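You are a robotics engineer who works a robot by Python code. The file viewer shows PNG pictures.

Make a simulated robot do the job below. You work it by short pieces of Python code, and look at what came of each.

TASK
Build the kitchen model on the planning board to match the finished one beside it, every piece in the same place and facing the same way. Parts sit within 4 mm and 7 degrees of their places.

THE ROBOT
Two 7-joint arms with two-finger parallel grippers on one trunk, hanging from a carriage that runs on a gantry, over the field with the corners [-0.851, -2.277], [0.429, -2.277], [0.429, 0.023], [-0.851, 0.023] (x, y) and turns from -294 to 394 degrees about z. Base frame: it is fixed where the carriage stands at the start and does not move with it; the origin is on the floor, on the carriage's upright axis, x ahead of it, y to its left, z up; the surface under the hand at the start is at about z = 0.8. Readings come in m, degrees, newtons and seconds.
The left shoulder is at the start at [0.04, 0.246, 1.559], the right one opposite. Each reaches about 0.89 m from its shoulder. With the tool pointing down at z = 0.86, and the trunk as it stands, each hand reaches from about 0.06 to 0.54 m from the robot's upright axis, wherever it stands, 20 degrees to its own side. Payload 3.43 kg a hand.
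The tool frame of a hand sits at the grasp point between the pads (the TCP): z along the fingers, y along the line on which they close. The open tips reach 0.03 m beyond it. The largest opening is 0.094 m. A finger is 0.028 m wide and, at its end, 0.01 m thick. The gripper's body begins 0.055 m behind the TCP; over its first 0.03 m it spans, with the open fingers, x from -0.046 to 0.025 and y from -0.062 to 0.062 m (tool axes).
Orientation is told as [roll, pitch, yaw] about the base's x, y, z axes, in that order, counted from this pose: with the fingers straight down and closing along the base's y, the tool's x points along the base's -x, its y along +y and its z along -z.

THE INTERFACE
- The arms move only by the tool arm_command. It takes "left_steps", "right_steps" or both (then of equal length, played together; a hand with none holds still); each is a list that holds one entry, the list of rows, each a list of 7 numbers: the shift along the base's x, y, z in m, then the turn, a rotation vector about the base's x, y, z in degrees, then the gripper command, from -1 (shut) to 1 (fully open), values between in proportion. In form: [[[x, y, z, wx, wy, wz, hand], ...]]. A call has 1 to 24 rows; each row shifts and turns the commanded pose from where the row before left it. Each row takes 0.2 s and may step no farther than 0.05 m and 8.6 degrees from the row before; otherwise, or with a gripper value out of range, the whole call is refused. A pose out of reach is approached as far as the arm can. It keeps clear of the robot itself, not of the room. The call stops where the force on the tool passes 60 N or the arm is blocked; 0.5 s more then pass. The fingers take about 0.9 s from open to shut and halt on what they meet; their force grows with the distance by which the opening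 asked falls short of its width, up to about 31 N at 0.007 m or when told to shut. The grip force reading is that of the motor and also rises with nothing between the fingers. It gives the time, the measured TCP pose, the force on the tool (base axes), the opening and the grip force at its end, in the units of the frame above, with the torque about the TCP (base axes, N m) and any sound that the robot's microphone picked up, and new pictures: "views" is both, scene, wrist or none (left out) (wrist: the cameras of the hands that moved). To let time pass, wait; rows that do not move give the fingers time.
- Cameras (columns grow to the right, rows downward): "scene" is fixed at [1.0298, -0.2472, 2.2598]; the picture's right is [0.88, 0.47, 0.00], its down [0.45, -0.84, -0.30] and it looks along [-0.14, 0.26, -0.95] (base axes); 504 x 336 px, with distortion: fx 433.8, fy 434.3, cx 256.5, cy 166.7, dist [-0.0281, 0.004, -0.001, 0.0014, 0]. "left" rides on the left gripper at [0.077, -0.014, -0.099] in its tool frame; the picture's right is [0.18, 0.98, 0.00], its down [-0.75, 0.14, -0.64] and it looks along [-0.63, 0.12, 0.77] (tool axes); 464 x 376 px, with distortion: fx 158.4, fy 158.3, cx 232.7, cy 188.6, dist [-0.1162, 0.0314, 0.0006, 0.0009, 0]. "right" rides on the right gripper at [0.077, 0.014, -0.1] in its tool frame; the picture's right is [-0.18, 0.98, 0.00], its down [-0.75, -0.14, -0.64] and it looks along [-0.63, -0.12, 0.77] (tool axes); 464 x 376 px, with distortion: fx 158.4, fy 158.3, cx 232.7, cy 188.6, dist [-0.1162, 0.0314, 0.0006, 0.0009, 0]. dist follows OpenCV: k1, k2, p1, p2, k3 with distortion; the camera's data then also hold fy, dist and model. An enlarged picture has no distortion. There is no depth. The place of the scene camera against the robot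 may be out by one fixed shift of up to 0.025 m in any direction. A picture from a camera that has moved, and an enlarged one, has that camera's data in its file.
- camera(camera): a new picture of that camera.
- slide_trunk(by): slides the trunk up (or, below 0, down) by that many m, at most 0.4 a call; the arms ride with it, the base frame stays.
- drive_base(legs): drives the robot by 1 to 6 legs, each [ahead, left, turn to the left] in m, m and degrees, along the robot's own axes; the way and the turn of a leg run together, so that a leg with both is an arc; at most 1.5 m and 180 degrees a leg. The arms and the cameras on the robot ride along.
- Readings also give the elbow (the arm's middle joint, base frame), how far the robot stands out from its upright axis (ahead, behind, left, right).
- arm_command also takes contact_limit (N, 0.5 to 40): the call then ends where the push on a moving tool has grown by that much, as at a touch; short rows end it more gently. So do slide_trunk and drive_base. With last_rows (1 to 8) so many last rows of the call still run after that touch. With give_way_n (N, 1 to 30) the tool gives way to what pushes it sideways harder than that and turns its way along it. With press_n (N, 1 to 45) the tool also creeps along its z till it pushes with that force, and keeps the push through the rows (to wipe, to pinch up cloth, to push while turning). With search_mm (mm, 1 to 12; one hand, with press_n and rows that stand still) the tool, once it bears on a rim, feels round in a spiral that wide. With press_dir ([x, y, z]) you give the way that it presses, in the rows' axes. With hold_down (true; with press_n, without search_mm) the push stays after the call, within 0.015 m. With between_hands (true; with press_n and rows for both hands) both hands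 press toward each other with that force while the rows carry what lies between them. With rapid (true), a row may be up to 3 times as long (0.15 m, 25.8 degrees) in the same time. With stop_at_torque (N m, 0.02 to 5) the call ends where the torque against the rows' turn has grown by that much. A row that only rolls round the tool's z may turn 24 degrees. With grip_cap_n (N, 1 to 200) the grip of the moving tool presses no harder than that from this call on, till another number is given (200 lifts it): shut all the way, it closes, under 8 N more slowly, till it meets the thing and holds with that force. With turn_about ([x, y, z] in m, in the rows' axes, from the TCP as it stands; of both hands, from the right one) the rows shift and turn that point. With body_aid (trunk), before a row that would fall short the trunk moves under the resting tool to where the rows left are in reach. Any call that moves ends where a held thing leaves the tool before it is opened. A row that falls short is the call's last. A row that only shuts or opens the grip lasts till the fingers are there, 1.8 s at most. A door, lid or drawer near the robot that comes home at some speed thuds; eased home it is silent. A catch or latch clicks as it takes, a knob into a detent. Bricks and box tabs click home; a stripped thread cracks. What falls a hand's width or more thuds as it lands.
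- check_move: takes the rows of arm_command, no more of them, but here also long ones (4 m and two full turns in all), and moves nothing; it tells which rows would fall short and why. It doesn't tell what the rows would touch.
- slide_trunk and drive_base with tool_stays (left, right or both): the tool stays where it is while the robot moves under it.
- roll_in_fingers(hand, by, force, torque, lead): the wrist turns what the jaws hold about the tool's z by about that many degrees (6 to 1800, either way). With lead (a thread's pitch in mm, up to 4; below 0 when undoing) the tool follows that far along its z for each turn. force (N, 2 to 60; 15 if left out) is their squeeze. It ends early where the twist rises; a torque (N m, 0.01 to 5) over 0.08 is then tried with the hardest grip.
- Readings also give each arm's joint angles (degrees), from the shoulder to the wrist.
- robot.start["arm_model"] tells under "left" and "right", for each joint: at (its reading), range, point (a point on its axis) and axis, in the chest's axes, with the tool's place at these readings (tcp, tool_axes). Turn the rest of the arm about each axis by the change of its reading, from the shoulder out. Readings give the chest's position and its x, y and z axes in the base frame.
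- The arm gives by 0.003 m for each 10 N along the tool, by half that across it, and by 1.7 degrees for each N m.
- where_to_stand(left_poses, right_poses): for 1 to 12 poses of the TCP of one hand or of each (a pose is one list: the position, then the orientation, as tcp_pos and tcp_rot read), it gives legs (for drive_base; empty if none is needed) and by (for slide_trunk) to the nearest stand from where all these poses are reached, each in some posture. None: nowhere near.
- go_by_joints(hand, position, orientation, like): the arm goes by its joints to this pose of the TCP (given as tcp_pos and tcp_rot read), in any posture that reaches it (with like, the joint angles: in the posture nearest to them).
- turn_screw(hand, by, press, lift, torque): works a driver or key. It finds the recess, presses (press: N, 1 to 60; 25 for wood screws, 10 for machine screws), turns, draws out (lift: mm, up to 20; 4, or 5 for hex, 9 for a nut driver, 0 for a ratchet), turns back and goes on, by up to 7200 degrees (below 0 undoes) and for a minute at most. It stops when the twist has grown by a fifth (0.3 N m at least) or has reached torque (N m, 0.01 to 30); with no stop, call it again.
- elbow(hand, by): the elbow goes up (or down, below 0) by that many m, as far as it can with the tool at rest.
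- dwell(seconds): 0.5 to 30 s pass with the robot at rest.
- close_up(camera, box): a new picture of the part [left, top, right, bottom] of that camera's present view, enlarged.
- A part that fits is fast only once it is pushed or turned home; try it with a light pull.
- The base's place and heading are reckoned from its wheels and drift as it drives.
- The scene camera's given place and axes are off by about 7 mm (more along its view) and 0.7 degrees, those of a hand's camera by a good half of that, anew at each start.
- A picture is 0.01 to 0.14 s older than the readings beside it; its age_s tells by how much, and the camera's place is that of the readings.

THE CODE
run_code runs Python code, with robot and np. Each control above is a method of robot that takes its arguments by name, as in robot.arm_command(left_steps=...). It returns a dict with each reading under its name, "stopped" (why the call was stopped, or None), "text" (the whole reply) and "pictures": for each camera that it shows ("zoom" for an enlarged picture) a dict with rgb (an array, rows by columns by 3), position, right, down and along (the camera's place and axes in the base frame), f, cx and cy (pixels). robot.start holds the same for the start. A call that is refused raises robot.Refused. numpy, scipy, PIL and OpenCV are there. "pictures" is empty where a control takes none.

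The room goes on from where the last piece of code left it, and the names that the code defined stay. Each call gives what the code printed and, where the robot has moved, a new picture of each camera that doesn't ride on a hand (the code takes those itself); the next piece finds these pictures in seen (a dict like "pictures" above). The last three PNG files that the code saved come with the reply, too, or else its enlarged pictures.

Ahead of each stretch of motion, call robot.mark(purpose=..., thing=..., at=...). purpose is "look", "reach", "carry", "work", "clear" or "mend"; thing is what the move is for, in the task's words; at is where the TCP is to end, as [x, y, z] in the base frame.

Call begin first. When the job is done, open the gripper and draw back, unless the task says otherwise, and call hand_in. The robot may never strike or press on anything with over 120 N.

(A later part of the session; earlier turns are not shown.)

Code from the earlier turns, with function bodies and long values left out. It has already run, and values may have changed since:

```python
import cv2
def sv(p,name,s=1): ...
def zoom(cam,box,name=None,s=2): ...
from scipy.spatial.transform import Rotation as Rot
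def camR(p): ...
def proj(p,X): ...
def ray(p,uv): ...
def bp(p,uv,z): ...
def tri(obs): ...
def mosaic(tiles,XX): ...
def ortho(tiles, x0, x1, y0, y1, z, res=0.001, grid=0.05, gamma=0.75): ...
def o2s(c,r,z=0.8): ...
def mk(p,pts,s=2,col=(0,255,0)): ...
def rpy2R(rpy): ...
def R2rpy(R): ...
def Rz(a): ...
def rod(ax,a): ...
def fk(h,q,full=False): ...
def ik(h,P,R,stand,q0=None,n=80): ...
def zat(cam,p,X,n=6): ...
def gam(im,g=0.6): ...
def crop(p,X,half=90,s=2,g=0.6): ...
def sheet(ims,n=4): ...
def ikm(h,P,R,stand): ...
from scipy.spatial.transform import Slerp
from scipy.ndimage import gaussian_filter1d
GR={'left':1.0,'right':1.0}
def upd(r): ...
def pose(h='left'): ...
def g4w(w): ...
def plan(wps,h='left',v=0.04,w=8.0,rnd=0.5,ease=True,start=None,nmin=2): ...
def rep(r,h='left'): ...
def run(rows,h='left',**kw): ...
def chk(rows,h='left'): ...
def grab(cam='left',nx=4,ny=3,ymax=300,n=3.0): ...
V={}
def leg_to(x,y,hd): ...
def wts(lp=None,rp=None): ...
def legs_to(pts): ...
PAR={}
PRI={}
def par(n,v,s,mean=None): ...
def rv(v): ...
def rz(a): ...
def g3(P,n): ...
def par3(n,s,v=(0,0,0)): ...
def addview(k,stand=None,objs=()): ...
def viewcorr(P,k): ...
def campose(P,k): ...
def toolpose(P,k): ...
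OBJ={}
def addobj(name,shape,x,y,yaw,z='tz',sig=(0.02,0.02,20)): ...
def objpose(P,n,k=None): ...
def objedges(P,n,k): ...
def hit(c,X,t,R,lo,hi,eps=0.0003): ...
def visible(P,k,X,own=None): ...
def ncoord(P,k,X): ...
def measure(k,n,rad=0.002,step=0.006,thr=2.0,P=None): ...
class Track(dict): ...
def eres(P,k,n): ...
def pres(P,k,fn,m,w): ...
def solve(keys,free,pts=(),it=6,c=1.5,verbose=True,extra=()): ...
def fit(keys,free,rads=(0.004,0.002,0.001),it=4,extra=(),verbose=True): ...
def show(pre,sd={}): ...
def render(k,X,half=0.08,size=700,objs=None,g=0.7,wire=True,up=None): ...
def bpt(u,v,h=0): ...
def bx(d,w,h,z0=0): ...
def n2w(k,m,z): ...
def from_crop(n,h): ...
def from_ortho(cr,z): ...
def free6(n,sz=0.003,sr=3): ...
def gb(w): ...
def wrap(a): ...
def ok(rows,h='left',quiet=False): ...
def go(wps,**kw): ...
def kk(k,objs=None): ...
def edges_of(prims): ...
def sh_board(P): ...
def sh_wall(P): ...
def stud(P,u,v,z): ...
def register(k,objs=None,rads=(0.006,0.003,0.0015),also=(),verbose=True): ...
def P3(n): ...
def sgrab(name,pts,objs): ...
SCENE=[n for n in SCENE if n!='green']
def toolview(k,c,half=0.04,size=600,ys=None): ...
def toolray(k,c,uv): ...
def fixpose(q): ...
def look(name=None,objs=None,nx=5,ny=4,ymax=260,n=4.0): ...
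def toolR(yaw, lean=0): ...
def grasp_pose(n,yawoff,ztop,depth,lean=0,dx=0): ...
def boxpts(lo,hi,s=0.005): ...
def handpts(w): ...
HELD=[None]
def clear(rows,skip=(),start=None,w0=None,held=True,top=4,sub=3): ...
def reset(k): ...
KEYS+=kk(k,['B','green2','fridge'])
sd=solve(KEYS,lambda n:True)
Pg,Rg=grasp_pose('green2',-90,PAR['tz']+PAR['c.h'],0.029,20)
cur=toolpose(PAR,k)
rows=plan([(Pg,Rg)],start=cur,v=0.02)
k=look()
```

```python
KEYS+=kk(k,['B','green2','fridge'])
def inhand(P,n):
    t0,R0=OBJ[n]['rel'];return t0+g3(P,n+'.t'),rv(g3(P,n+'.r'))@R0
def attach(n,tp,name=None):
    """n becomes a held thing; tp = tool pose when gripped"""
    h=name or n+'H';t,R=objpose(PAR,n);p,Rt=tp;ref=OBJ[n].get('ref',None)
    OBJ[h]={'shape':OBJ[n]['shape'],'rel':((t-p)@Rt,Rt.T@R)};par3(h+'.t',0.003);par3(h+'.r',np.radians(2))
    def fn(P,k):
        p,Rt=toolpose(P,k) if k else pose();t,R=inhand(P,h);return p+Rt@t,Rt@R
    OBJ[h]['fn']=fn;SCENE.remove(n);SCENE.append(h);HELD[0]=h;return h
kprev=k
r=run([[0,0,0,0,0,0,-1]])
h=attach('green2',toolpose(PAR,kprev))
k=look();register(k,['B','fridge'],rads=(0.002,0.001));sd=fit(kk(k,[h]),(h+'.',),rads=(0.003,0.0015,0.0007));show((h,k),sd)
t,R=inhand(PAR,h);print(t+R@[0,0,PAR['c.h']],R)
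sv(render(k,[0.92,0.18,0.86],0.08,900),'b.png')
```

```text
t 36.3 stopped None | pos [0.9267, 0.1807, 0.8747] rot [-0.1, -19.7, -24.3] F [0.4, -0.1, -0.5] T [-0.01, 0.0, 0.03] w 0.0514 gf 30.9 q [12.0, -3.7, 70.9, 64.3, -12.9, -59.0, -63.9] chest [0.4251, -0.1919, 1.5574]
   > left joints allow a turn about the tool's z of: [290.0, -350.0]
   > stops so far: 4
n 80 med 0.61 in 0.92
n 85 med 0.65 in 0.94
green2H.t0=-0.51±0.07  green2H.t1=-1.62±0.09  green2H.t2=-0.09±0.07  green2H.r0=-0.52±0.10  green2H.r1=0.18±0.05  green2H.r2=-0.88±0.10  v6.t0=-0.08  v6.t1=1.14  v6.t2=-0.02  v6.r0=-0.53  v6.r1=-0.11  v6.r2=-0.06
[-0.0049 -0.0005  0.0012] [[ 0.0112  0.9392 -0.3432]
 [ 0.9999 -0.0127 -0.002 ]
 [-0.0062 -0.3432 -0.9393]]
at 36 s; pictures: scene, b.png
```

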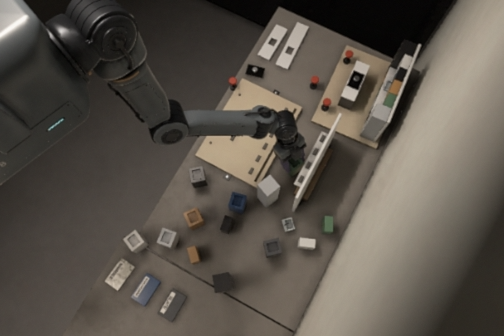

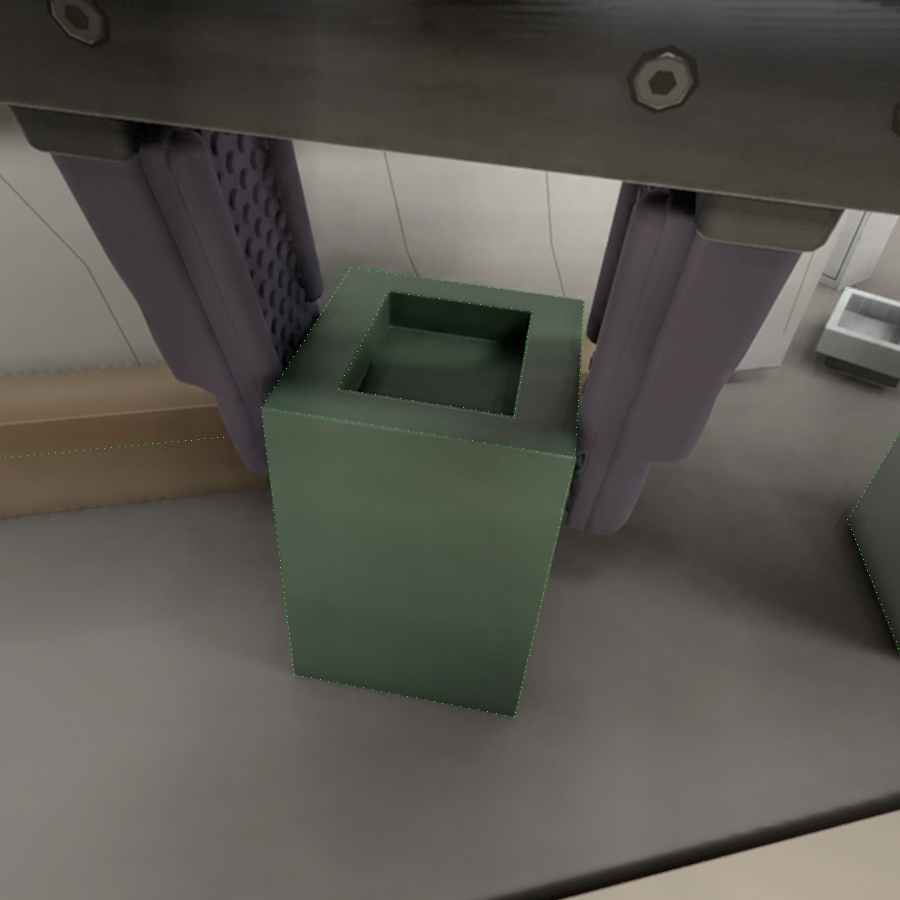

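```python
def bpos(u,v,z=0):
    t,R=objpose(PAR,'B');return t+R@np.array([u,v,PAR['b.th']+z])
def place_pose(h,pos,yaw=180,Ro=None):
    t,R=inhand(PAR,h);Ro=Rz(np.degrees(PAR['B.a'])+yaw) if Ro is None else Ro;Rt=Ro@R.T;return np.array(pos)-Rt@t,Rt
def back(i,z=0): return bpos(0,(i-3.5)*PAR['b.p'],z)
def isl(i,z=0): return bpos(-PAR['b.isl'],(i-2)*PAR['b.p'],z)
def slerpR(A,B,s): return Slerp([0,1],Rot.from_matrix([A,B]))(s).as_matrix()
def mark(purpose,thing,at): robot.mark(purpose=purpose,thing=thing,at=[round(float(v),4) for v in at])
cur=toolpose(PAR,k);Ph,Rh=place_pose(h,back(4,0.009));print(Ph,R2rpy(Rh))
rows=plan([(cur[0]+[-0.012,0.004,0.035],cur[1]),(cur[0]+[-0.055,0.025,0.055],slerpR(cur[1],Rh,0.3)),(Ph+[0,0,0.02],slerpR(cur[1],Rh,0.93)),(Ph,Rh)],start=cur,v=0.025,rnd=0.4)
clear(rows,start=cur,top=6)
if ok(rows):
    mark('carry','green base unit',Ph);r=run(rows)
    k=look();register(k,['B'],rads=(0.003,0.0015,0.0008));sd=fit(kk(k,[h]),(h+'.',),rads=(0.003,0.0015,0.0007));show((h,k),sd)
    sv(render(k,back(4,0.02),0.09,900),'b.png')
```

```text
[0.8123 0.2438 0.8987] [ -0.1202 -20.0728  89.3681]
clear: table/held 2.7@1, B/held 5.9@18, wall/led 14.6@1, wall/plate 17.5@1, wall/f+ 24.2@1 of 18
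18 rows: every row is in reach
t 41.5 stopped None | pos [0.8121, 0.2433, 0.9001] rot [-0.1, -19.9, 89.1] F [0.2, -0.7, -1.3] T [-0.01, -0.01, 0.0] w 0.0514 gf 30.7 q [-9.3, -2.6, 36.9, 79.7, 32.7, -60.5, 42.6] chest [0.4251, -0.1932, 1.5591]
   > left joints allow a turn about the tool's z of: [360.0, -90.0]
   > stops so far: 4
n 79 med 0.96 in 0.82
n 85 med 0.57 in 0.93
green2H.t0=-0.46±0.07  green2H.t1=-2.02±0.09  green2H.t2=-0.15±0.07  green2H.r0=-0.22±0.10  green2H.r1=0.14±0.06  green2H.r2=-0.84±0.09  v7.t0=-2.34  v7.t1=-2.20  v7.t2=6.48  v7.r0=0.66  v7.r1=-2.12  v7.r2=-0.63
at 42 s; pictures: scene, b.png
```

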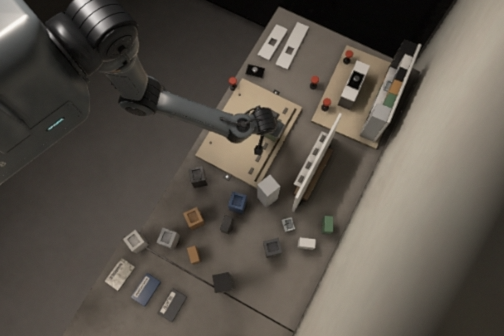

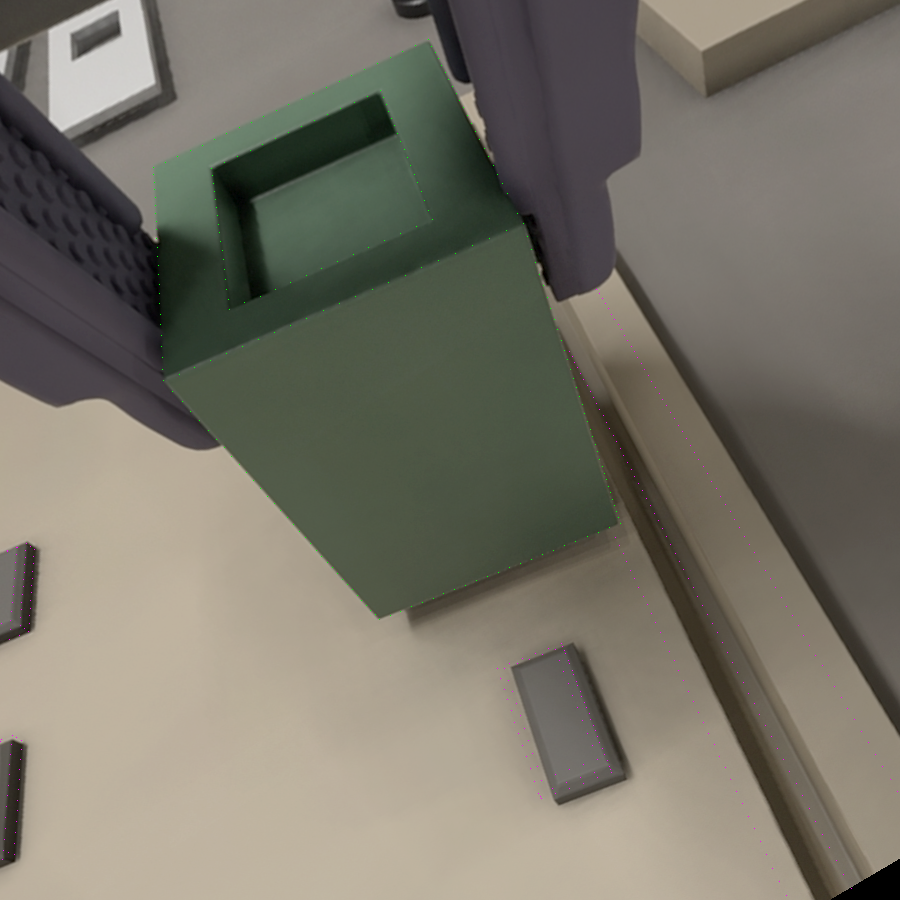

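```python
from scipy.ndimage import maximum_filter1d
def coarse(keys,sig,rad=0.008,step=0.006,N=6000):
    names=list(sig);sg=np.array([sig[n] for n in names]);S=[];prof=[];Js=[];NS=81
    for k,n in keys:
        A,B=objedges(PAR,n,k);I=[];F=[]
        for i in range(len(A)):
            Ln=np.linalg.norm(B[i]-A[i])
            if Ln<0.005: continue
            m=int(np.clip(round(Ln/step),2,14))
            for s in (np.arange(m)+0.7)/(m+0.4): I.append(i);F.append(s)
        if not I: continue
        I=np.array(I);F=np.array(F)[:,None];X=A[I]+F*(B[I]-A[I]);okv=visible(PAR,k,X,n);I,F,X=I[okv],F[okv],X[okv]
        if not len(I): continue
        D=B[I]-A[I];D/=np.linalg.norm(D,axis=1,keepdims=True);u=ncoord(PAR,k,X);tg=ncoord(PAR,k,X+D*0.001)-u;c,_=campose(PAR,k);dU=[]
        for nm in names:
            v=PAR[nm];PAR[nm]=v+1e-5;A2,B2=objedges(PAR,n,k);dU.append((ncoord(PAR,k,A2[I]+F*(B2[I]-A2[I]))-u)/1e-5);PAR[nm]=v
        dU=np.array(dU)
        for j in range(len(I)):
            if not np.all(np.isfinite(u[j]+tg[j])): continue
            best=None
            for t in V[k]['tiles']:
                px=u[j]*t['f']+[t['cx'],t['cy']];H,W=t['rgb'].shape[:2];mg=min(px[0],px[1],W-1-px[0],H-1-px[1])
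                if mg>10 and (best is None or mg>best[0]): best=(mg,t,px)
            if best is None: continue
            _,t,px=best;pl=np.linalg.norm(tg[j])*t['f']
            if pl<0.15: continue
            d=tg[j]/np.linalg.norm(tg[j]);nn=np.array([-d[1],d[0]]);rp=max(8,rad/np.linalg.norm(X[j]-c)*t['f']*np.sqrt(1+u[j]@u[j]))
            if t.get('g') is None: t['g']=np.sqrt(t['rgb'].astype(np.float32)+4)*16
            ss=np.linspace(-rp,rp,NS);hl=min(6,2*pl);G=px+ss[:,None,None]*nn+np.linspace(-hl,hl,7)[None,:,None]*d
            pr=cv2.remap(t['g'],G[...,0].astype(np.float32),G[...,1].astype(np.float32),cv2.INTER_LINEAR,borderMode=cv2.BORDER_REPLICATE).mean(1)
            gr=np.linalg.norm(gaussian_filter1d(pr,1.0,axis=0,order=1,mode='nearest'),axis=1)
            prof.append(np.sqrt(np.minimum(gr,25)));Js.append(dU[:,j]@nn*t['f']/(ss[1]-ss[0]))
    if len(prof)<8: print('coarse: too few');return
    prof=np.array(prof);prof-=prof.mean(1,keepdims=True);prof[:,0]=prof[:,-1]=0;J=np.array(Js);rng=np.random.default_rng(0);ar=np.arange(len(J))
    def score(Dl,pf):
        ix=np.clip(np.rint(Dl@J.T+NS//2).astype(int),0,NS-1);return pf[ar,ix].sum(1)/np.sqrt(len(J))-0.12*((Dl/sg)**2).sum(1)
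    pop=rng.normal(size=(N,len(sg)))*sg
    for sc,sm in((0.35,2.0),(0.2,1.2),(0.1,0.7),(0.05,0.4),(0.02,0.3)):
        pf=gaussian_filter1d(prof,sm,axis=1);b=pop[np.argsort(-score(pop,pf))[:40]];pop=np.vstack([b,np.repeat(b,N//60,0)+rng.normal(size=(40*(N//60),len(sg)))*sg*sc])
    s=score(pop,prof);b=pop[s.argmax()]
    for n,v in zip(names,b): PAR[n]+=v
    return s.max()
def reg(k,objs=None,st=0.0025,sr=0.25,verbose=True):
    objs=objs or [n for n in V[k]['objs'] if n!=HELD[0]];reset(k)
    coarse(kk(k,objs),{**{k+'.t%d'%i:st for i in range(3)},**{k+'.r%d'%i:np.radians(sr) for i in range(3)}})
    ns=[n for n in PAR if n.startswith(k+'.')];old={n:PRI[n] for n in ns}
    for n in ns: PRI[n]=(0,0.003 if '.t' in n else np.radians(0.15))
    sd=fit(kk(k,objs),lambda n:n in ns,rads=(0.0012,0.0007),verbose=verbose);PRI.update(old)
    if verbose: show(k+'.',sd)
def reghand(k,h,st=0.002,sr=1.0):
    coarse(kk(k,[h]),{**{h+'.t%d'%i:st for i in range(3)},**{h+'.r%d'%i:np.radians(sr) for i in range(3)}},rad=0.006)
    sd=fit(kk(k,[h]),(h+'.',),rads=(0.001,0.0006));show(h+'.',sd)
reg(k);reghand(k,h)
sv(render(k,back(4,0.0)+[0,-0.03,0],0.13,1000,up=[0,1,0]),'b.png')
```

```text
n 146 med 0.59 in 0.93
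v7.t0=-3.09±0.05  v7.t1=2.19±0.06  v7.t2=-0.27±0.04  v7.r0=0.26±0.04  v7.r1=-0.06±0.02  v7.r2=-0.04±0.02
n 85 med 0.6 in 0.93
green2H.t0=-0.47±0.07  green2H.t1=-2.05±0.09  green2H.t2=-0.14±0.07  green2H.r0=-0.17±0.10  green2H.r1=0.15±0.06  green2H.r2=-0.80±0.09
at 42 s; pictures: b.png
```

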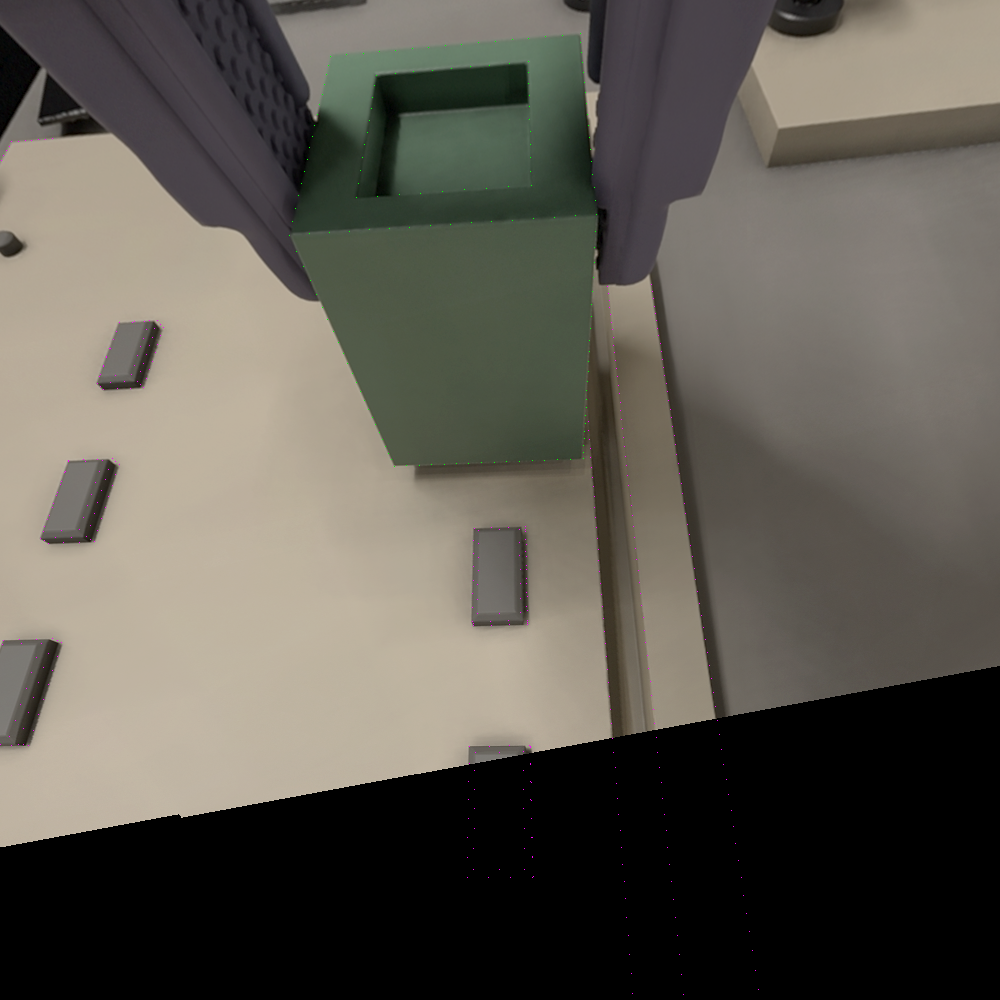

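```python
KEYS+=kk(k,['B',h])
sd=solve(KEYS,lambda n:True);show(('tz','B.','left','b.','c.',h),sd)
for q in('l3','v1','v2','v3','v4','v5','v7'): show(q+'.')
def err(k,h,pos,yaw=180):
    t,R=objpose(PAR,h,k);Ro=Rz(np.degrees(PAR['B.a'])+yaw)
    print('offset mm',((t-pos)*1000).round(2),'rot',Rot.from_matrix(R@Ro.T).as_rotvec(degrees=True).round(2))
err(k,h,back(4))
```

```text
n 7911 med 0.41 in 0.95
tz=802.13±1.42  b.th=15.38±0.07  b.back=46.47±0.07  b.front=200.55±0.27  b.hw=170.23±0.22  b.p=51.14±0.07  b.su=6.42±0.02  b.sv=11.99±0.02  b.sh=3.18±0.04  b.isl=115.06±0.15  b.s0=24.10±0.05  b.s1=33.23±0.06  b.sl=153.90±0.22  B.x=814.42±0.39  B.y=222.99±0.43  B.a=-0.03±0.09  left.t0=-2.63±0.40  left.t1=1.07±1.05  left.t2=3.83±0.88  left.r0=0.01±0.04  left.r1=0.12±0.07  left.r2=-0.12±0.07  c.d=47.78±0.06  c.w=49.71±0.07  c.h=71.29±0.11  c.pd=28.23±0.05  c.pw=34.17±0.06  b.ch=1.40±0.02  b.sh2=4.66±0.04  green2H.t0=-1.25±0.43  green2H.t1=-1.23±0.36  green2H.t2=1.78±1.35  green2H.r0=-0.18±0.10  green2H.r1=0.08±0.07  green2H.r2=-0.72±0.13
l3.t0=-0.71  l3.t1=-0.57  l3.t2=0.08  l3.r0=-0.07  l3.r1=0.07  l3.r2=-0.03
v1.t0=0.75  v1.t1=0.00  v1.t2=-0.91  v1.r0=0.10  v1.r1=0.01  v1.r2=0.20
v2.t0=0.96  v2.t1=0.33  v2.t2=-0.31  v2.r0=0.06  v2.r1=-0.03  v2.r2=0.11
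v3.t0=-0.14  v3.t1=0.94  v3.t2=-0.24  v3.r0=0.14  v3.r1=-0.05  v3.r2=-0.08
v4.t0=-0.00  v4.t1=-0.27  v4.t2=0.96  v4.r0=-0.03  v4.r1=-0.09  v4.r2=-0.21
v5.t0=-0.10  v5.t1=-1.02  v5.t2=0.28  v5.r0=-0.08  v5.r1=-0.12  v5.r2=0.02
v7.t0=-0.77  v7.t1=0.68  v7.t2=-0.31  v7.r0=0.17  v7.r1=-0.05  v7.r2=-0.05
offset mm [-2.31  1.1   8.98] rot [ 0.13 -0.14 -0.45]
at 42 s; pictures: none, as the robot has not moved
```

```python
t,R=inhand(PAR,h);print('top centre in tool',t+R@[0,0,PAR['c.h']])
def rel(cur,tgt,g=None):
    return [*map(float,tgt[0]-cur[0]),*map(float,Rot.from_matrix(tgt[1]@cur[1].T).as_rotvec(degrees=True)),GR['left'] if g is None else g]
def seat_rows(k,h,pos,z1=0.0065,over=0.0015,yaw=180,step=0.003):
    cur=toolpose(PAR,k);t1=place_pose(h,np.array(pos)+[0,0,z1],yaw);n=int(np.ceil((z1+over)/step))
    return [rel(cur,t1)]+[[0,0,-(z1+over)/n,0,0,0,GR['left']]]*n
rows=seat_rows(k,h,back(4));print(np.array(rows))
mark('carry','green base unit',place_pose(h,back(4))[0]);r=run(rows,contact_limit=8)
k=look();reg(k,['B']);reghand(k,h);err(k,h,back(4))
sv(render(k,back(4,0.0),0.07,900,up=[0,1,0]),'b.png')
```

```text
top centre in tool [-0.0056  0.0002  0.003 ]
[[ 0.0025 -0.0009 -0.0025 -0.1258  0.1406  0.4534 -1.    ]
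 [ 0.      0.     -0.0027  0.      0.      0.     -1.    ]
 [ 0.      0.     -0.0027  0.      0.      0.     -1.    ]
 [ 0.      0.     -0.0027  0.      0.      0.     -1.    ]]
t 43.0 stopped stopped in row 4 (left hand): the force on the tool changed by as much as was asked; the commanded pose now lies on the row's line, as far along as the tool got | pos [0.8153, 0.242, 0.8904] rot [-0.2, -20.0, 89.7] F [0.3, 0.0, -0.3] T [-0.03, 0.01, -0.01] w 0.0514 gf 31.5 q [-8.1, -2.4, 37.4, 77.3, 32.2, -59.1, 43.4] chest [0.4251, -0.1932, 1.559]
   > left joints allow a turn about the tool's z of: [360.0, -230.0]
   > stops so far: 4
   > stopped in row 4 (left hand): the force on the tool changed by as much as was asked; the commanded pose now lies on the row's line, as far along as the tool got
n 137 med 0.49 in 0.96
v8.t0=0.59±0.06  v8.t1=1.18±0.07  v8.t2=-1.39±0.10  v8.r0=0.07±0.04  v8.r1=-0.16±0.05  v8.r2=-0.01±0.02
n 85 med 0.46 in 0.95
green2H.t0=-1.18±0.06  green2H.t1=-1.24±0.08  green2H.t2=1.76±0.07  green2H.r0=-0.16±0.09  green2H.r1=0.14±0.06  green2H.r2=-0.68±0.09
offset mm [0.03 0.14 0.58] rot [-0.09 -0.24  0.1 ]
at 43 s; pictures: scene, b.png
```

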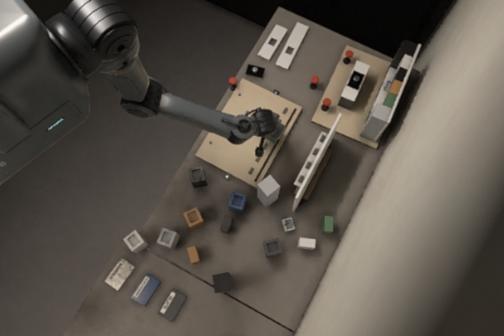

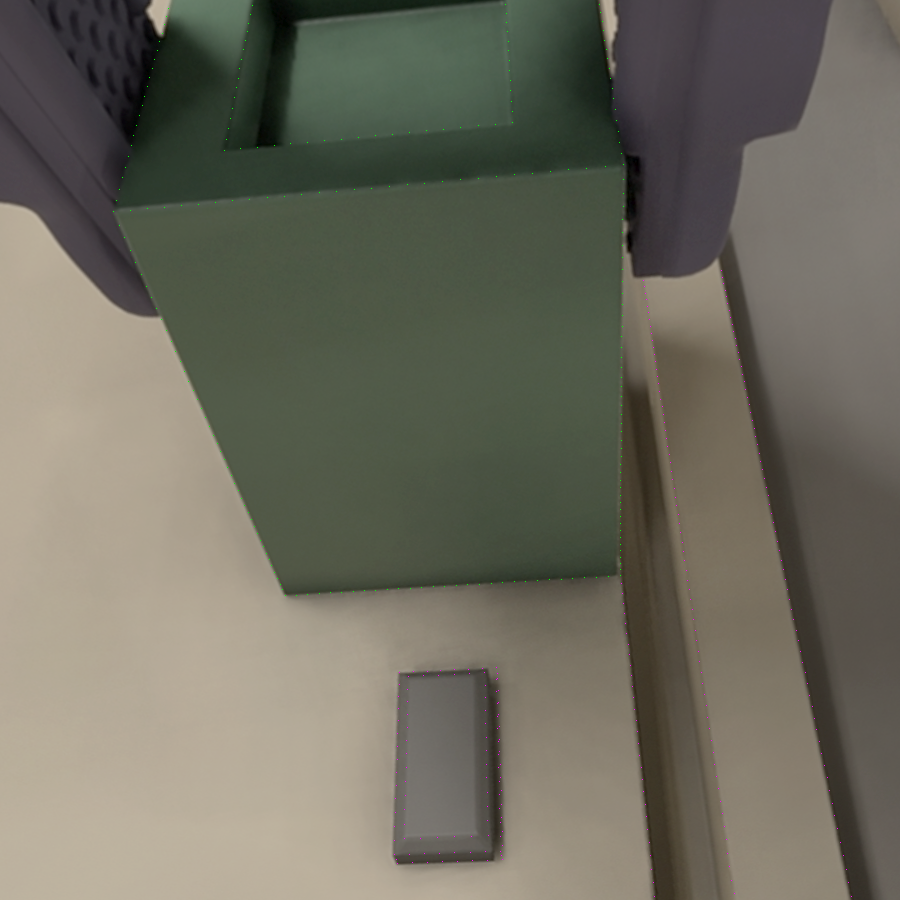

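```python
KEYS+=kk(k,['B',h])
def ztop_b(P): return P['tz']+P['b.th']
def detach(name,pos,yaw=180,z=ztop_b):
    h=HELD[0];addobj(name,OBJ[h]['shape'],pos[0],pos[1],np.degrees(PAR['B.a'])+yaw,z=z,sig=(0.002,0.002,2));SCENE.remove(h);SCENE.append(name);HELD[0]=None
def release(thing,name,pos,w=0.062,up=0.045,yaw=180,z=ztop_b,shift=(0,0)):
    detach(name,pos,yaw,z);p,R=pose();GR['left']=g4w(w)
    rows=[[0,0,0,0,0,0,g4w(w)]]+plan([(p+[shift[0],shift[1],up],R)],v=0.025)
    clear(rows[1:],w0=w);mark('clear',thing,p+[shift[0],shift[1],up]);assert ok(rows,quiet=True);return run(rows)
def check(k,name,pos,yaw=180,six=True):
    if six and name+'.z' not in PAR: free6(name,0.002,2)
    coarse(kk(k,[name]),{name+'.x':0.0015,name+'.y':0.0015,name+'.a':np.radians(1.5),**({name+'.z':0.0015} if six else {})},rad=0.006)
    fit(kk(k,[name]),(name+'.',),rads=(0.001,0.0006));print(name,end=' ');err(k,name,pos,yaw)
r=release('green base unit','Pgreen',back(4))
k=look();reg(k,['B']);check(k,'Pgreen',back(4))
Pg,Rg=grasp_pose('oven',-270,PAR['tz']+PAR['c.h'],0.03);print(Pg,R2rpy(Rg))
cur=toolpose(PAR,k);pre=Pg+[0,0,0.045]
rows=plan([((0.76,0.16,0.955),toolR(40,10)),(pre+[0.01,0.02,0.02],toolR(-35)),(pre,Rg,g4w(0.068))],start=cur)
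clear(rows,start=cur);ok(rows)
```

```text
clear: Pgreen/f+ 6.0@1, Pgreen/f- 7.9@1 of 4
t 44.8 stopped None | pos [0.8147, 0.2414, 0.9361] rot [0.4, -19.8, 89.5] F [0.1, 0.0, 0.7] T [0.02, -0.01, 0.02] w 0.0623 gf 0.1 q [-11.7, -1.4, 33.2, 86.8, 38.9, -67.4, 39.8] chest [0.4252, -0.1932, 1.5591]
   > left joints allow a turn about the tool's z of: [360.0, -80.0]
   > stops so far: 4
n 152 med 0.49 in 0.93
v9.t0=-1.68±0.11  v9.t1=-1.52±0.09  v9.t2=-1.86±0.11  v9.r0=0.02±0.04  v9.r1=-0.03±0.05  v9.r2=0.04±0.02
n 86 med 0.23 in 0.95
Pgreen offset mm [ 0.14 -0.22  0.36] rot [ 0.13 -0.29  0.28]
[ 0.6696 -0.0141  0.8734] [  0.      0.    -49.339]
clear: Pgreen/f- 13.8@1, Pgreen/f+ 15.8@1, oven/f- 18.1@20, oven/f+ 18.1@20 of 20
20 rows: every row is in reach
at 45 s; pictures: scene, 634_zoom.png, 635_zoom.png, 636_zoom.png
```

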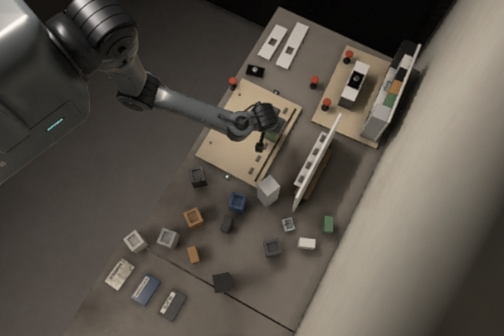

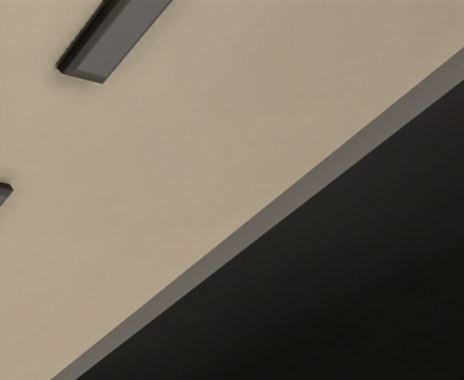

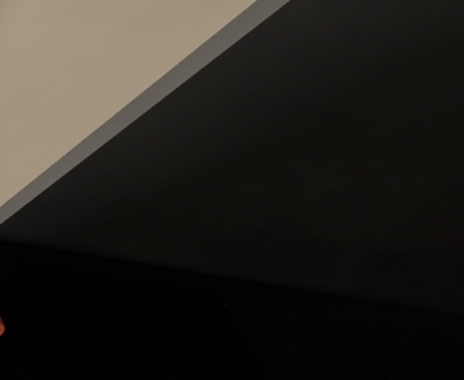

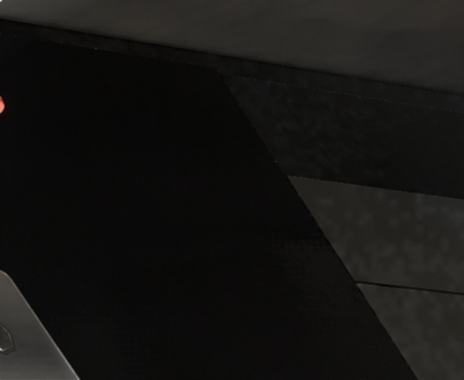

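```python
KEYS+=kk(k,['B','Pgreen'])
def relook(n):
    k=look();reg(k,[o for o in SCENE if o!=HELD[0]]);b=P3(n);sd=fit(kk(k,[n]),(n+'.x',n+'.y',n+'.a'),rads=(0.002,0.0008));a=P3(n)
    print(n,'moved',((a[0]-b[0])*1000).round(2),round(a[1]-b[1],2));return k
mark('reach','oven',Pg);r=run(rows)
k=relook('oven');sv(render(k,[*P3('oven')[0],0.86],0.1,700),'b.png')
```

```text
t 49.7 stopped None | pos [0.6708, -0.0147, 0.9209] rot [0.0, 0.2, -49.4] F [0.4, 0.3, -0.2] T [0.02, 0.04, -0.02] w 0.0676 gf 0.1 q [-37.2, 17.0, -6.7, 106.5, -22.9, -65.5, 7.5] chest [0.4252, -0.1932, 1.5589]
   > left joints allow a turn about the tool's z of: [290.0, -90.0]
   > stops so far: 4
n 329 med 0.52 in 0.96
v10.t0=0.02±0.04  v10.t1=0.36±0.05  v10.t2=-0.48±0.06  v10.r0=0.10±0.02  v10.r1=0.01±0.02  v10.r2=0.15±0.01
n 86 med 0.4 in 0.93
oven moved [ 0.   -0.01] 0.34
at 50 s; pictures: scene, b.png
```

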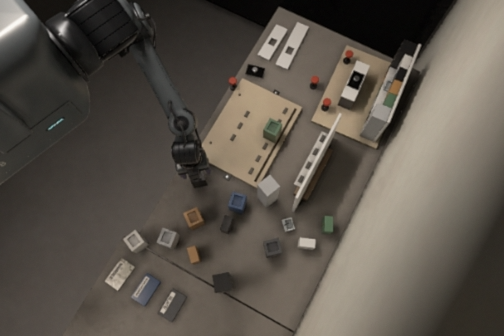

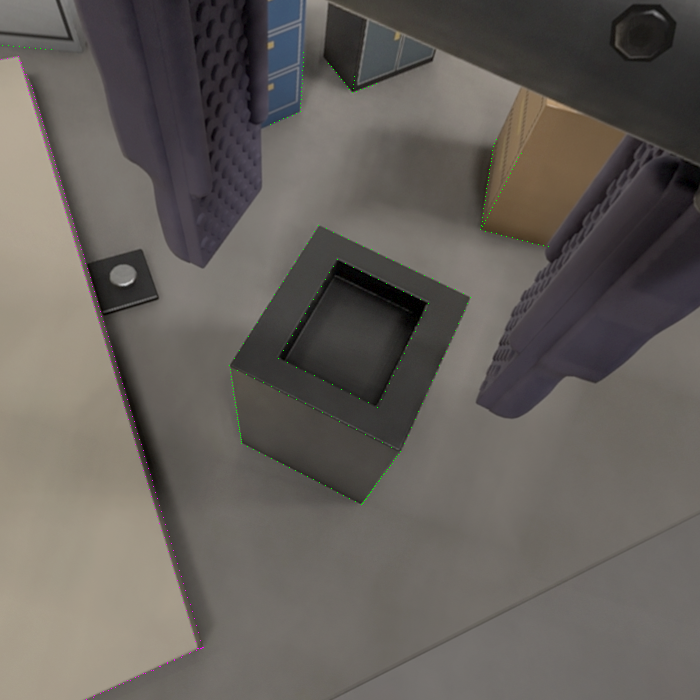

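```python
def grip(thing,n,k,Pg,Rg,v=0.022,**kw):
    cur=toolpose(PAR,k);rows=plan([(Pg,Rg)],start=cur,v=v);c=clear(rows,start=cur);assert c>0.002
    rows+=[[0,0,0,0,0,0,GR['left']],[0,0,0,0,0,0,-1]];assert ok(rows,quiet=True)
    mark('reach',thing,Pg);r=run(rows,**kw)
    if r['left_grip_width']<0.003: raise RuntimeError('empty')
    return attach(n,(Pg,Rg))
KEYS+=kk(k,['B','oven','orange','blue','wd'])
Pg,Rg=grasp_pose('oven',-270,PAR['tz']+PAR['c.h'],0.03)
h=grip('oven','oven',k,Pg,Rg)
k=look();reg(k);reghand(k,h);sv(render(k,Pg+[0,0,-0.02],0.08,600),'b.png')
cur=toolpose(PAR,k);Ph,Rh=place_pose(h,back(2,0.009));print(Ph,R2rpy(Rh))
rows=plan([(cur[0]+[0.003,0.003,0.04],cur[1]),(Ph+[-0.03,-0.03,0.03],slerpR(cur[1],Rh,0.9)),(Ph+[0,0,0.012],Rh),(Ph,Rh)],start=cur,v=0.03,rnd=0.4)
clear(rows,start=cur,top=6);ok(rows)
```

```text
clear: oven/f- 9.1@2, oven/f+ 10.1@4 of 4
t 52.1 stopped None | pos [0.6698, -0.0144, 0.8727] rot [-0.4, -0.1, -48.8] F [0.4, -0.3, 0.1] T [-0.01, 0.01, 0.0] w 0.0514 gf 30.6 q [-33.1, 18.3, -11.8, 96.3, -16.9, -58.5, 5.9] chest [0.4251, -0.1932, 1.5589]
   > left joints allow a turn about the tool's z of: [280.0, -80.0]
   > stops so far: 4
n 133 med 0.49 in 1.0
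v11.t0=-0.98±0.09  v11.t1=0.17±0.07  v11.t2=-0.12±0.19  v11.r0=0.06±0.05  v11.r1=-0.05±0.04  v11.r2=-0.04±0.02
n 86 med 0.39 in 0.93
ovenH.t0=-0.88±0.06  ovenH.t1=-0.19±0.09  ovenH.t2=-0.47±0.08  ovenH.r0=0.27±0.08  ovenH.r1=0.28±0.05  ovenH.r2=0.30±0.09
[0.8142 0.1475 0.8973] [  0.2727  -0.2839 -89.7311]
clear: table/held 2.8@1, B/held 5.8@11 of 11
11 rows: every row is in reach
at 52 s; pictures: scene, b.png
```

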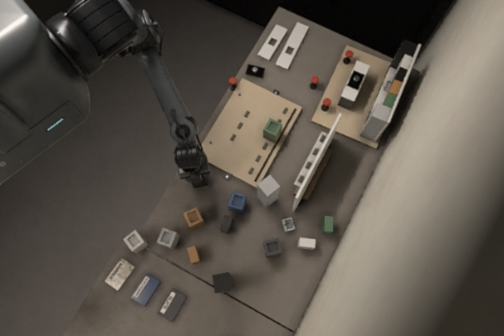

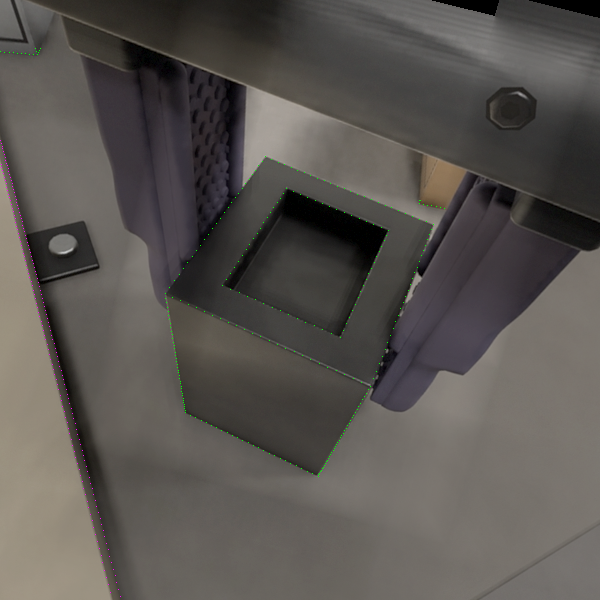

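```python
def hover(thing,rows,pos,yaw=180,lm=None):
    mark('carry',thing,place_pose(HELD[0],pos,yaw)[0]);r=run(rows);assert not r['stopped']
    k=look();reg(k,lm);reghand(k,HELD[0]);err(k,HELD[0],pos,yaw);return k
k=hover('oven',rows,back(2));sv(render(k,back(2,0.02),0.1,700,up=[0,-1,0]),'b.png')
```

```text
t 54.8 stopped None | pos [0.8146, 0.1468, 0.8972] rot [0.2, -0.4, -89.9] F [0.2, 0.5, -1.2] T [-0.01, 0.05, -0.01] w 0.0514 gf 30.7 q [-19.8, 34.1, 3.9, 80.4, -52.0, -45.5, -18.6] chest [0.4251, -0.1931, 1.5589]
   > left joints allow a turn about the tool's z of: [190.0, -240.0]
   > stops so far: 4
n 164 med 0.6 in 0.92
v12.t0=-0.38±0.04  v12.t1=-1.45±0.03  v12.t2=-0.72±0.05  v12.r0=0.13±0.03  v12.r1=-0.04±0.02  v12.r2=-0.01±0.02
n 84 med 0.58 in 0.92
ovenH.t0=-0.81±0.07  ovenH.t1=-0.29±0.09  ovenH.t2=-0.76±0.08  ovenH.r0=0.30±0.08  ovenH.r1=0.05±0.05  ovenH.r2=0.42±0.10
offset mm [-0.13 -0.63  8.88] rot [-0.18  0.02 -0.26]
at 55 s; pictures: scene, b.png
```

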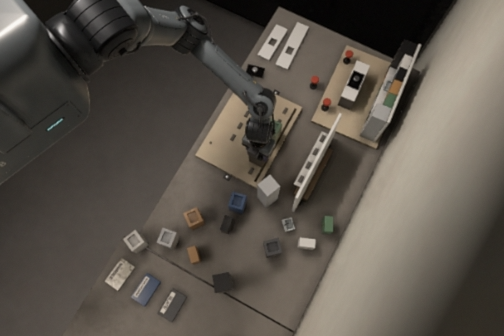

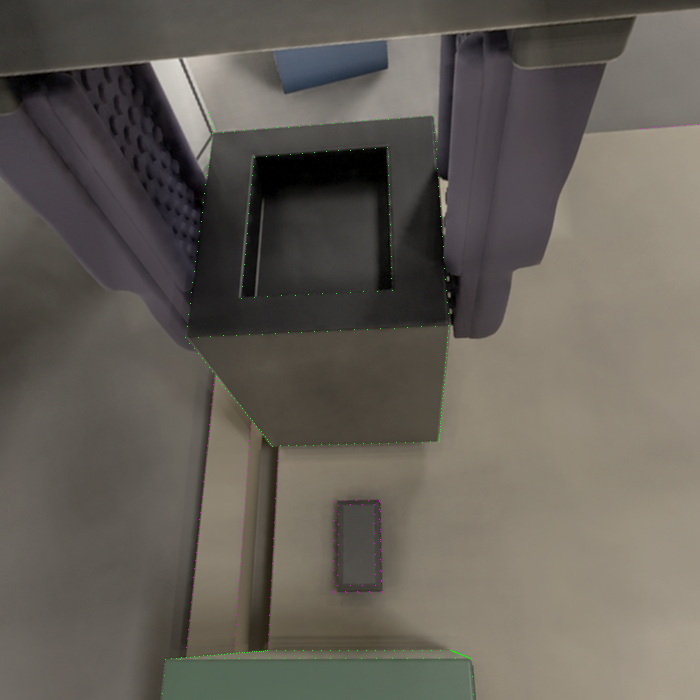

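```python
def seat(thing,k,pos,yaw=180,lm=None,lim=8,**kw):
    h=HELD[0];rows=seat_rows(k,h,pos,yaw=yaw,**kw);assert ok(rows,quiet=True)
    mark('carry',thing,place_pose(h,pos,yaw)[0]);r=run(rows,contact_limit=lim)
    k=look();reg(k,lm);reghand(k,h);err(k,h,pos,yaw);t,R=objpose(PAR,h,k);return k,(t-pos)
KEYS+=kk(k,['B','Pgreen',h])
k,e=seat('oven',k,back(2));assert abs(e[2])<0.0013
r=release('oven','Poven',back(2),w=0.064)
k=look();reg(k,['B','Pgreen','blue','fridge']);check(k,'Poven',back(2));KEYS+=kk(k,['B','Pgreen','Poven'])
sd=solve(KEYS,lambda n:True);show(('tz','B.','left'),sd)
Pg,Rg=grasp_pose('dw',-270,PAR['tz']+PAR['c.h'],0.03);print(Pg,R2rpy(Rg))
cur=toolpose(PAR,k);pre=Pg+[0,0,0.045]
rows=plan([(cur[0]*0.5+pre*0.5+[0,0,0.01],None),(pre,Rg,g4w(0.068))],start=cur)
assert clear(rows,start=cur)>0.005 and ok(rows)
mark('reach','dishwasher',Pg);r=run(rows)
k=relook('dw');sv(render(k,[*P3('dw')[0],0.86],0.1,600),'b.png')
```

```text
t 55.8 stopped None | pos [0.8145, 0.1462, 0.8895] rot [0.0, -0.3, -89.9] F [-1.3, -1.2, 7.1] T [0.06, 0.26, 0.02] w 0.0514 gf 31.0 q [-19.0, 33.9, 2.8, 78.5, -50.5, -44.9, -19.8] chest [0.4251, -0.1931, 1.559]
   > left joints allow a turn about the tool's z of: [190.0, -230.0]
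   > stops so far: 4
n 157 med 0.57 in 0.9
v13.t0=-0.12±0.05  v13.t1=0.42±0.02  v13.t2=-1.93±0.05  v13.r0=0.11±0.03  v13.r1=-0.14±0.02  v13.r2=0.03±0.02
n 84 med 0.65 in 0.93
ovenH.t0=-0.87±0.07  ovenH.t1=0.15±0.09  ovenH.t2=-0.70±0.08  ovenH.r0=-0.02±0.08  ovenH.r1=0.03±0.05  ovenH.r2=0.37±0.10
offset mm [-0.04 -0.4   0.76] rot [-0.22 -0.29 -0.18]
clear: Poven/f- 8.0@1, Poven/f+ 8.2@1 of 4
t 58.1 stopped None | pos [0.8144, 0.146, 0.9327] rot [0.1, -0.3, -89.9] F [0.8, 0.3, 0.4] T [0.0, 0.02, 0.0] w 0.064 gf 0.1 q [-22.1, 35.3, 7.8, 87.1, -59.7, -47.5, -11.6] chest [0.4252, -0.1931, 1.5589]
   > left joints allow a turn about the tool's z of: [190.0, -270.0]
   > stops so far: 4
n 200 med 0.49 in 0.93
v14.t0=-0.96±0.06  v14.t1=0.85±0.05  v14.t2=-0.49±0.08  v14.r0=0.15±0.03  v14.r1=-0.18±0.03  v14.r2=0.14±0.02
n 86 med 0.55 in 0.87
Poven offset mm [-0.11 -0.24  1.07] rot [-0.06 -0.13 -0.02]
n 9163 med 0.41 in 0.94
tz=802.47±1.22  B.x=814.61±0.25  B.y=222.95±0.30  B.a=-0.03±0.07  left.t0=-2.61±0.26  left.t1=0.99±0.91  left.t2=3.99±0.75  left.r0=0.00±0.03  left.r1=0.09±0.06  left.r2=-0.10±0.06
[ 0.691  -0.2388  0.8737] [  0.       0.     -81.0023]
clear: Poven/f+ 12.3@2, Poven/f- 15.6@1, dw/f- 16.5@11, dw/f+ 18.1@12 of 12
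12 rows: every row is in reach
t 61.1 stopped None | pos [0.6911, -0.2407, 0.9204] rot [0.2, 0.2, -80.7] F [-0.2, -0.6, -0.6] T [0.0, -0.03, -0.01] w 0.0677 gf 0.1 q [-4.5, 12.0, -43.0, 88.5, -23.2, -76.1, 6.1] chest [0.4251, -0.1931, 1.5594]
   > left joints allow a turn about the tool's z of: [290.0, -160.0]
   > stops so far: 4
n 378 med 0.44 in 0.99
v15.t0=-0.22±0.03  v15.t1=-0.78±0.04  v15.t2=-0.76±0.04  v15.r0=0.14±0.02  v15.r1=-0.08±0.02  v15.r2=0.02±0.01
n 84 med 0.26 in 0.98
dw moved [-0.    0.01] 0.06
at 61 s; pictures: scene, b.png
```

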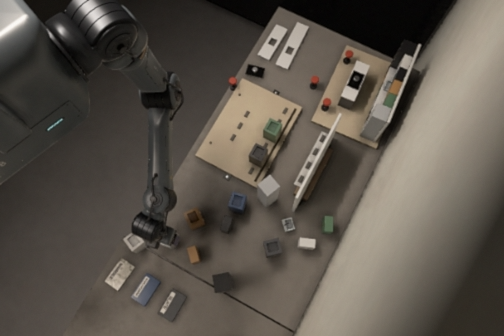

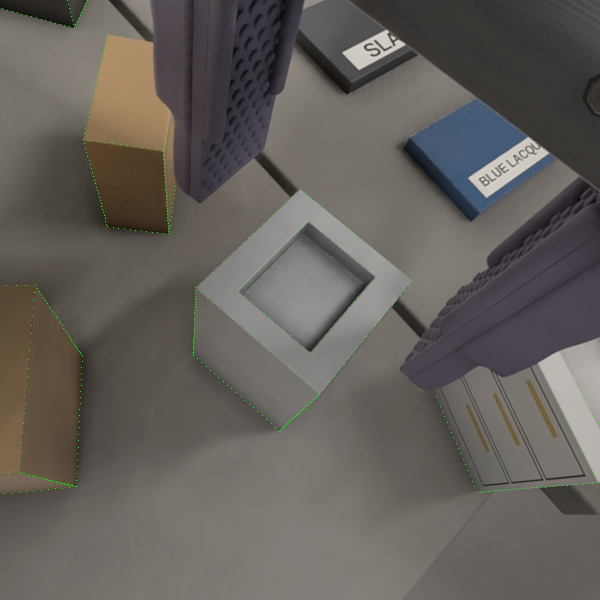

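```python
KEYS+=kk(k,['dw','orange','wo','white','wd','tall'])
Pg,Rg=grasp_pose('dw',-270,PAR['tz']+PAR['c.h'],0.03)
h=grip('dishwasher','dw',k,Pg,Rg)
k=look();reg(k);reghand(k,h)
cur=toolpose(PAR,k);Ph,Rh=place_pose(h,back(3,0.078));print(Ph,R2rpy(Rh))
rows=plan([(cur[0]+[0,0.003,0.075],cur[1]),(cur[0]+[0.01,0.06,0.105],None),(Ph+[-0.02,-0.08,0.008],Rh),(Ph,Rh)],start=cur,v=0.04,rnd=0.4)
clear(rows,start=cur,top=6);ok(rows)
sv(render(k,Pg+[0,0,-0.02],0.08,400),'b.png')
```

```text
clear: dw/f- 10.1@2, dw/f+ 10.1@2, wo/f+ 22.2@4 of 4
t 63.4 stopped None | pos [0.6916, -0.2383, 0.8728] rot [-0.3, 0.0, -81.2] F [0.7, -0.4, -0.2] T [-0.01, -0.03, 0.0] w 0.0517 gf 30.7 q [-0.9, 11.5, -47.0, 77.9, -19.9, -67.6, 5.1] chest [0.4251, -0.1932, 1.5594]
   > left joints allow a turn about the tool's z of: [280.0, -120.0]
   > stops so far: 4
n 198 med 0.58 in 0.95
v16.t0=0.46±0.03  v16.t1=0.23±0.03  v16.t2=-1.27±0.03  v16.r0=0.15±0.03  v16.r1=-0.08±0.02  v16.r2=-0.00±0.01
n 84 med 0.35 in 0.95
dwH.t0=-0.95±0.07  dwH.t1=0.12±0.08  dwH.t2=-1.62±0.07  dwH.r0=-0.03±0.07  dwH.r1=-0.25±0.06  dwH.r2=0.05±0.09
[0.8145 0.1981 0.9655] [ -0.0326   0.2478 -89.9821]
clear: table/held 5.1@1, Poven/held 6.0@15, Pgreen/held 6.5@15, orange/held 22.7@4 of 15
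15 rows: every row is in reach
at 63 s; pictures: scene, b.png
```

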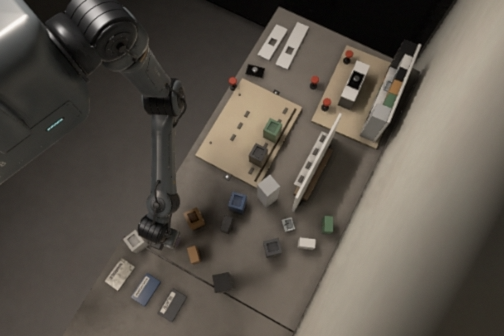

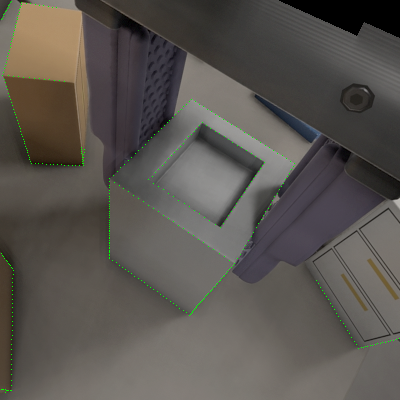

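```python
k=hover('dishwasher',rows,back(3));sv(render(k,back(3,0.07),0.1,800,up=[0,-1,0]),'b.png')
```

```text
t 66.9 stopped None | pos [0.814, 0.1984, 0.9644] rot [-0.3, -0.1, -90.1] F [0.7, -0.3, -0.6] T [-0.03, 0.04, -0.04] w 0.0517 gf 30.7 q [-16.8, 15.0, 41.0, 86.9, -74.9, -67.1, -34.5] chest [0.4251, -0.1932, 1.5591]
   > left joints allow a turn about the tool's z of: [180.0, -360.0]
   > stops so far: 4
n 324 med 0.44 in 0.94
v17.t0=0.86±0.05  v17.t1=0.47±0.05  v17.t2=-1.38±0.03  v17.r0=0.02±0.02  v17.r1=-0.06±0.02  v17.r2=-0.01±0.01
n 85 med 0.41 in 0.93
dwH.t0=-0.67±0.06  dwH.t1=0.05±0.08  dwH.t2=-1.77±0.07  dwH.r0=-0.03±0.07  dwH.r1=-0.08±0.05  dwH.r2=-0.18±0.09
offset mm [-0.21  1.07 77.52] rot [-0.13  0.11  0.08]
at 67 s; pictures: scene, b.png
```

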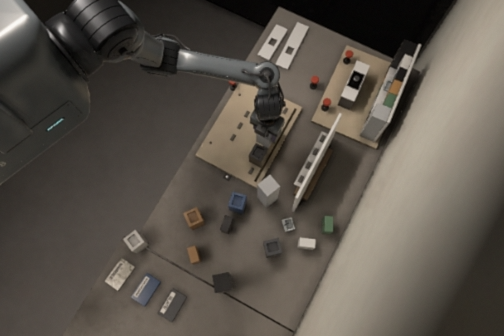

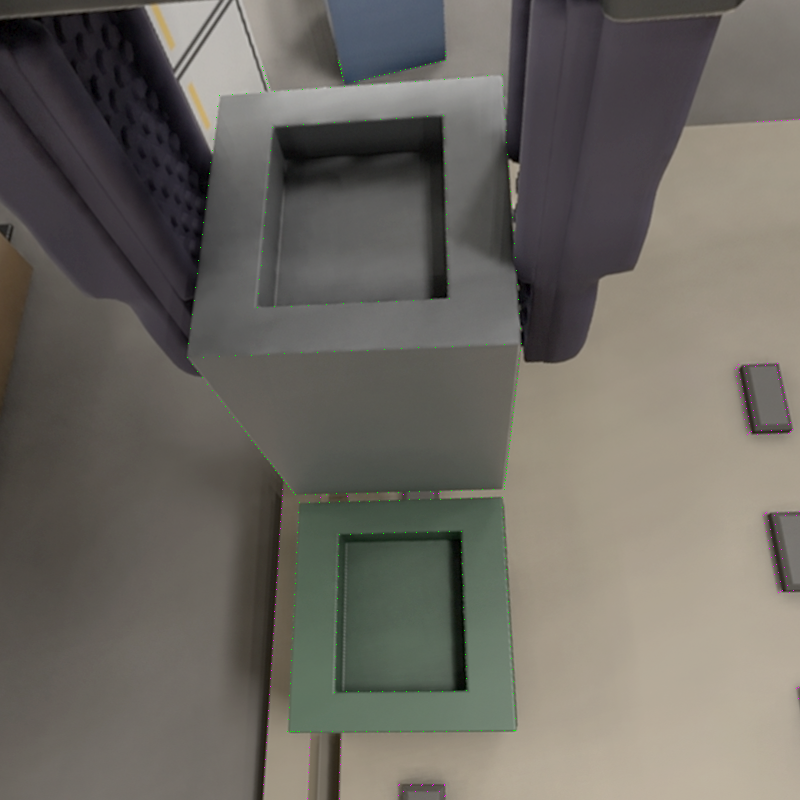

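```python
KEYS+=kk(k,['B','Pgreen',h])
k,e=seat('dishwasher',k,back(3)+[0,-0.0002,0],z1=0.076,step=0.005,lm=['B','Pgreen'])
sv(render(k,back(3,0.06),0.1,700,up=[0,-1,0]),'b.png')
```

```text
t 71.1 stopped stopped in row 17 (left hand): the force on the tool changed by as much as was asked; the commanded pose now lies on the row's line, as far along as the tool got | pos [0.8149, 0.1963, 0.889] rot [-0.2, 0.0, -90.1] F [0.0, 0.5, 0.1] T [0.05, 0.01, 0.01] w 0.0517 gf 31.1 q [-18.0, 19.1, 28.2, 74.3, -49.4, -56.4, -49.3] chest [0.4251, -0.1931, 1.559]
   > left joints allow a turn about the tool's z of: [180.0, -360.0]
   > stops so far: 4
   > stopped in row 17 (left hand): the force on the tool changed by as much as was asked; the commanded pose now lies on the row's line, as far along as the tool got
n 173 med 0.66 in 0.97
v18.t0=1.51±0.03  v18.t1=-1.11±0.03  v18.t2=-1.29±0.07  v18.r0=0.14±0.03  v18.r1=0.19±0.02  v18.r2=0.06±0.02
n 54 med 0.38 in 0.96
dwH.t0=-1.38±0.25  dwH.t1=-0.51±0.29  dwH.t2=-1.75±0.13  dwH.r0=0.49±0.24  dwH.r1=-0.56±0.14  dwH.r2=0.27±0.12
offset mm [-0.63 -0.85  0.31] rot [-0.41  0.75 -0.38]
at 71 s; pictures: scene, b.png
```

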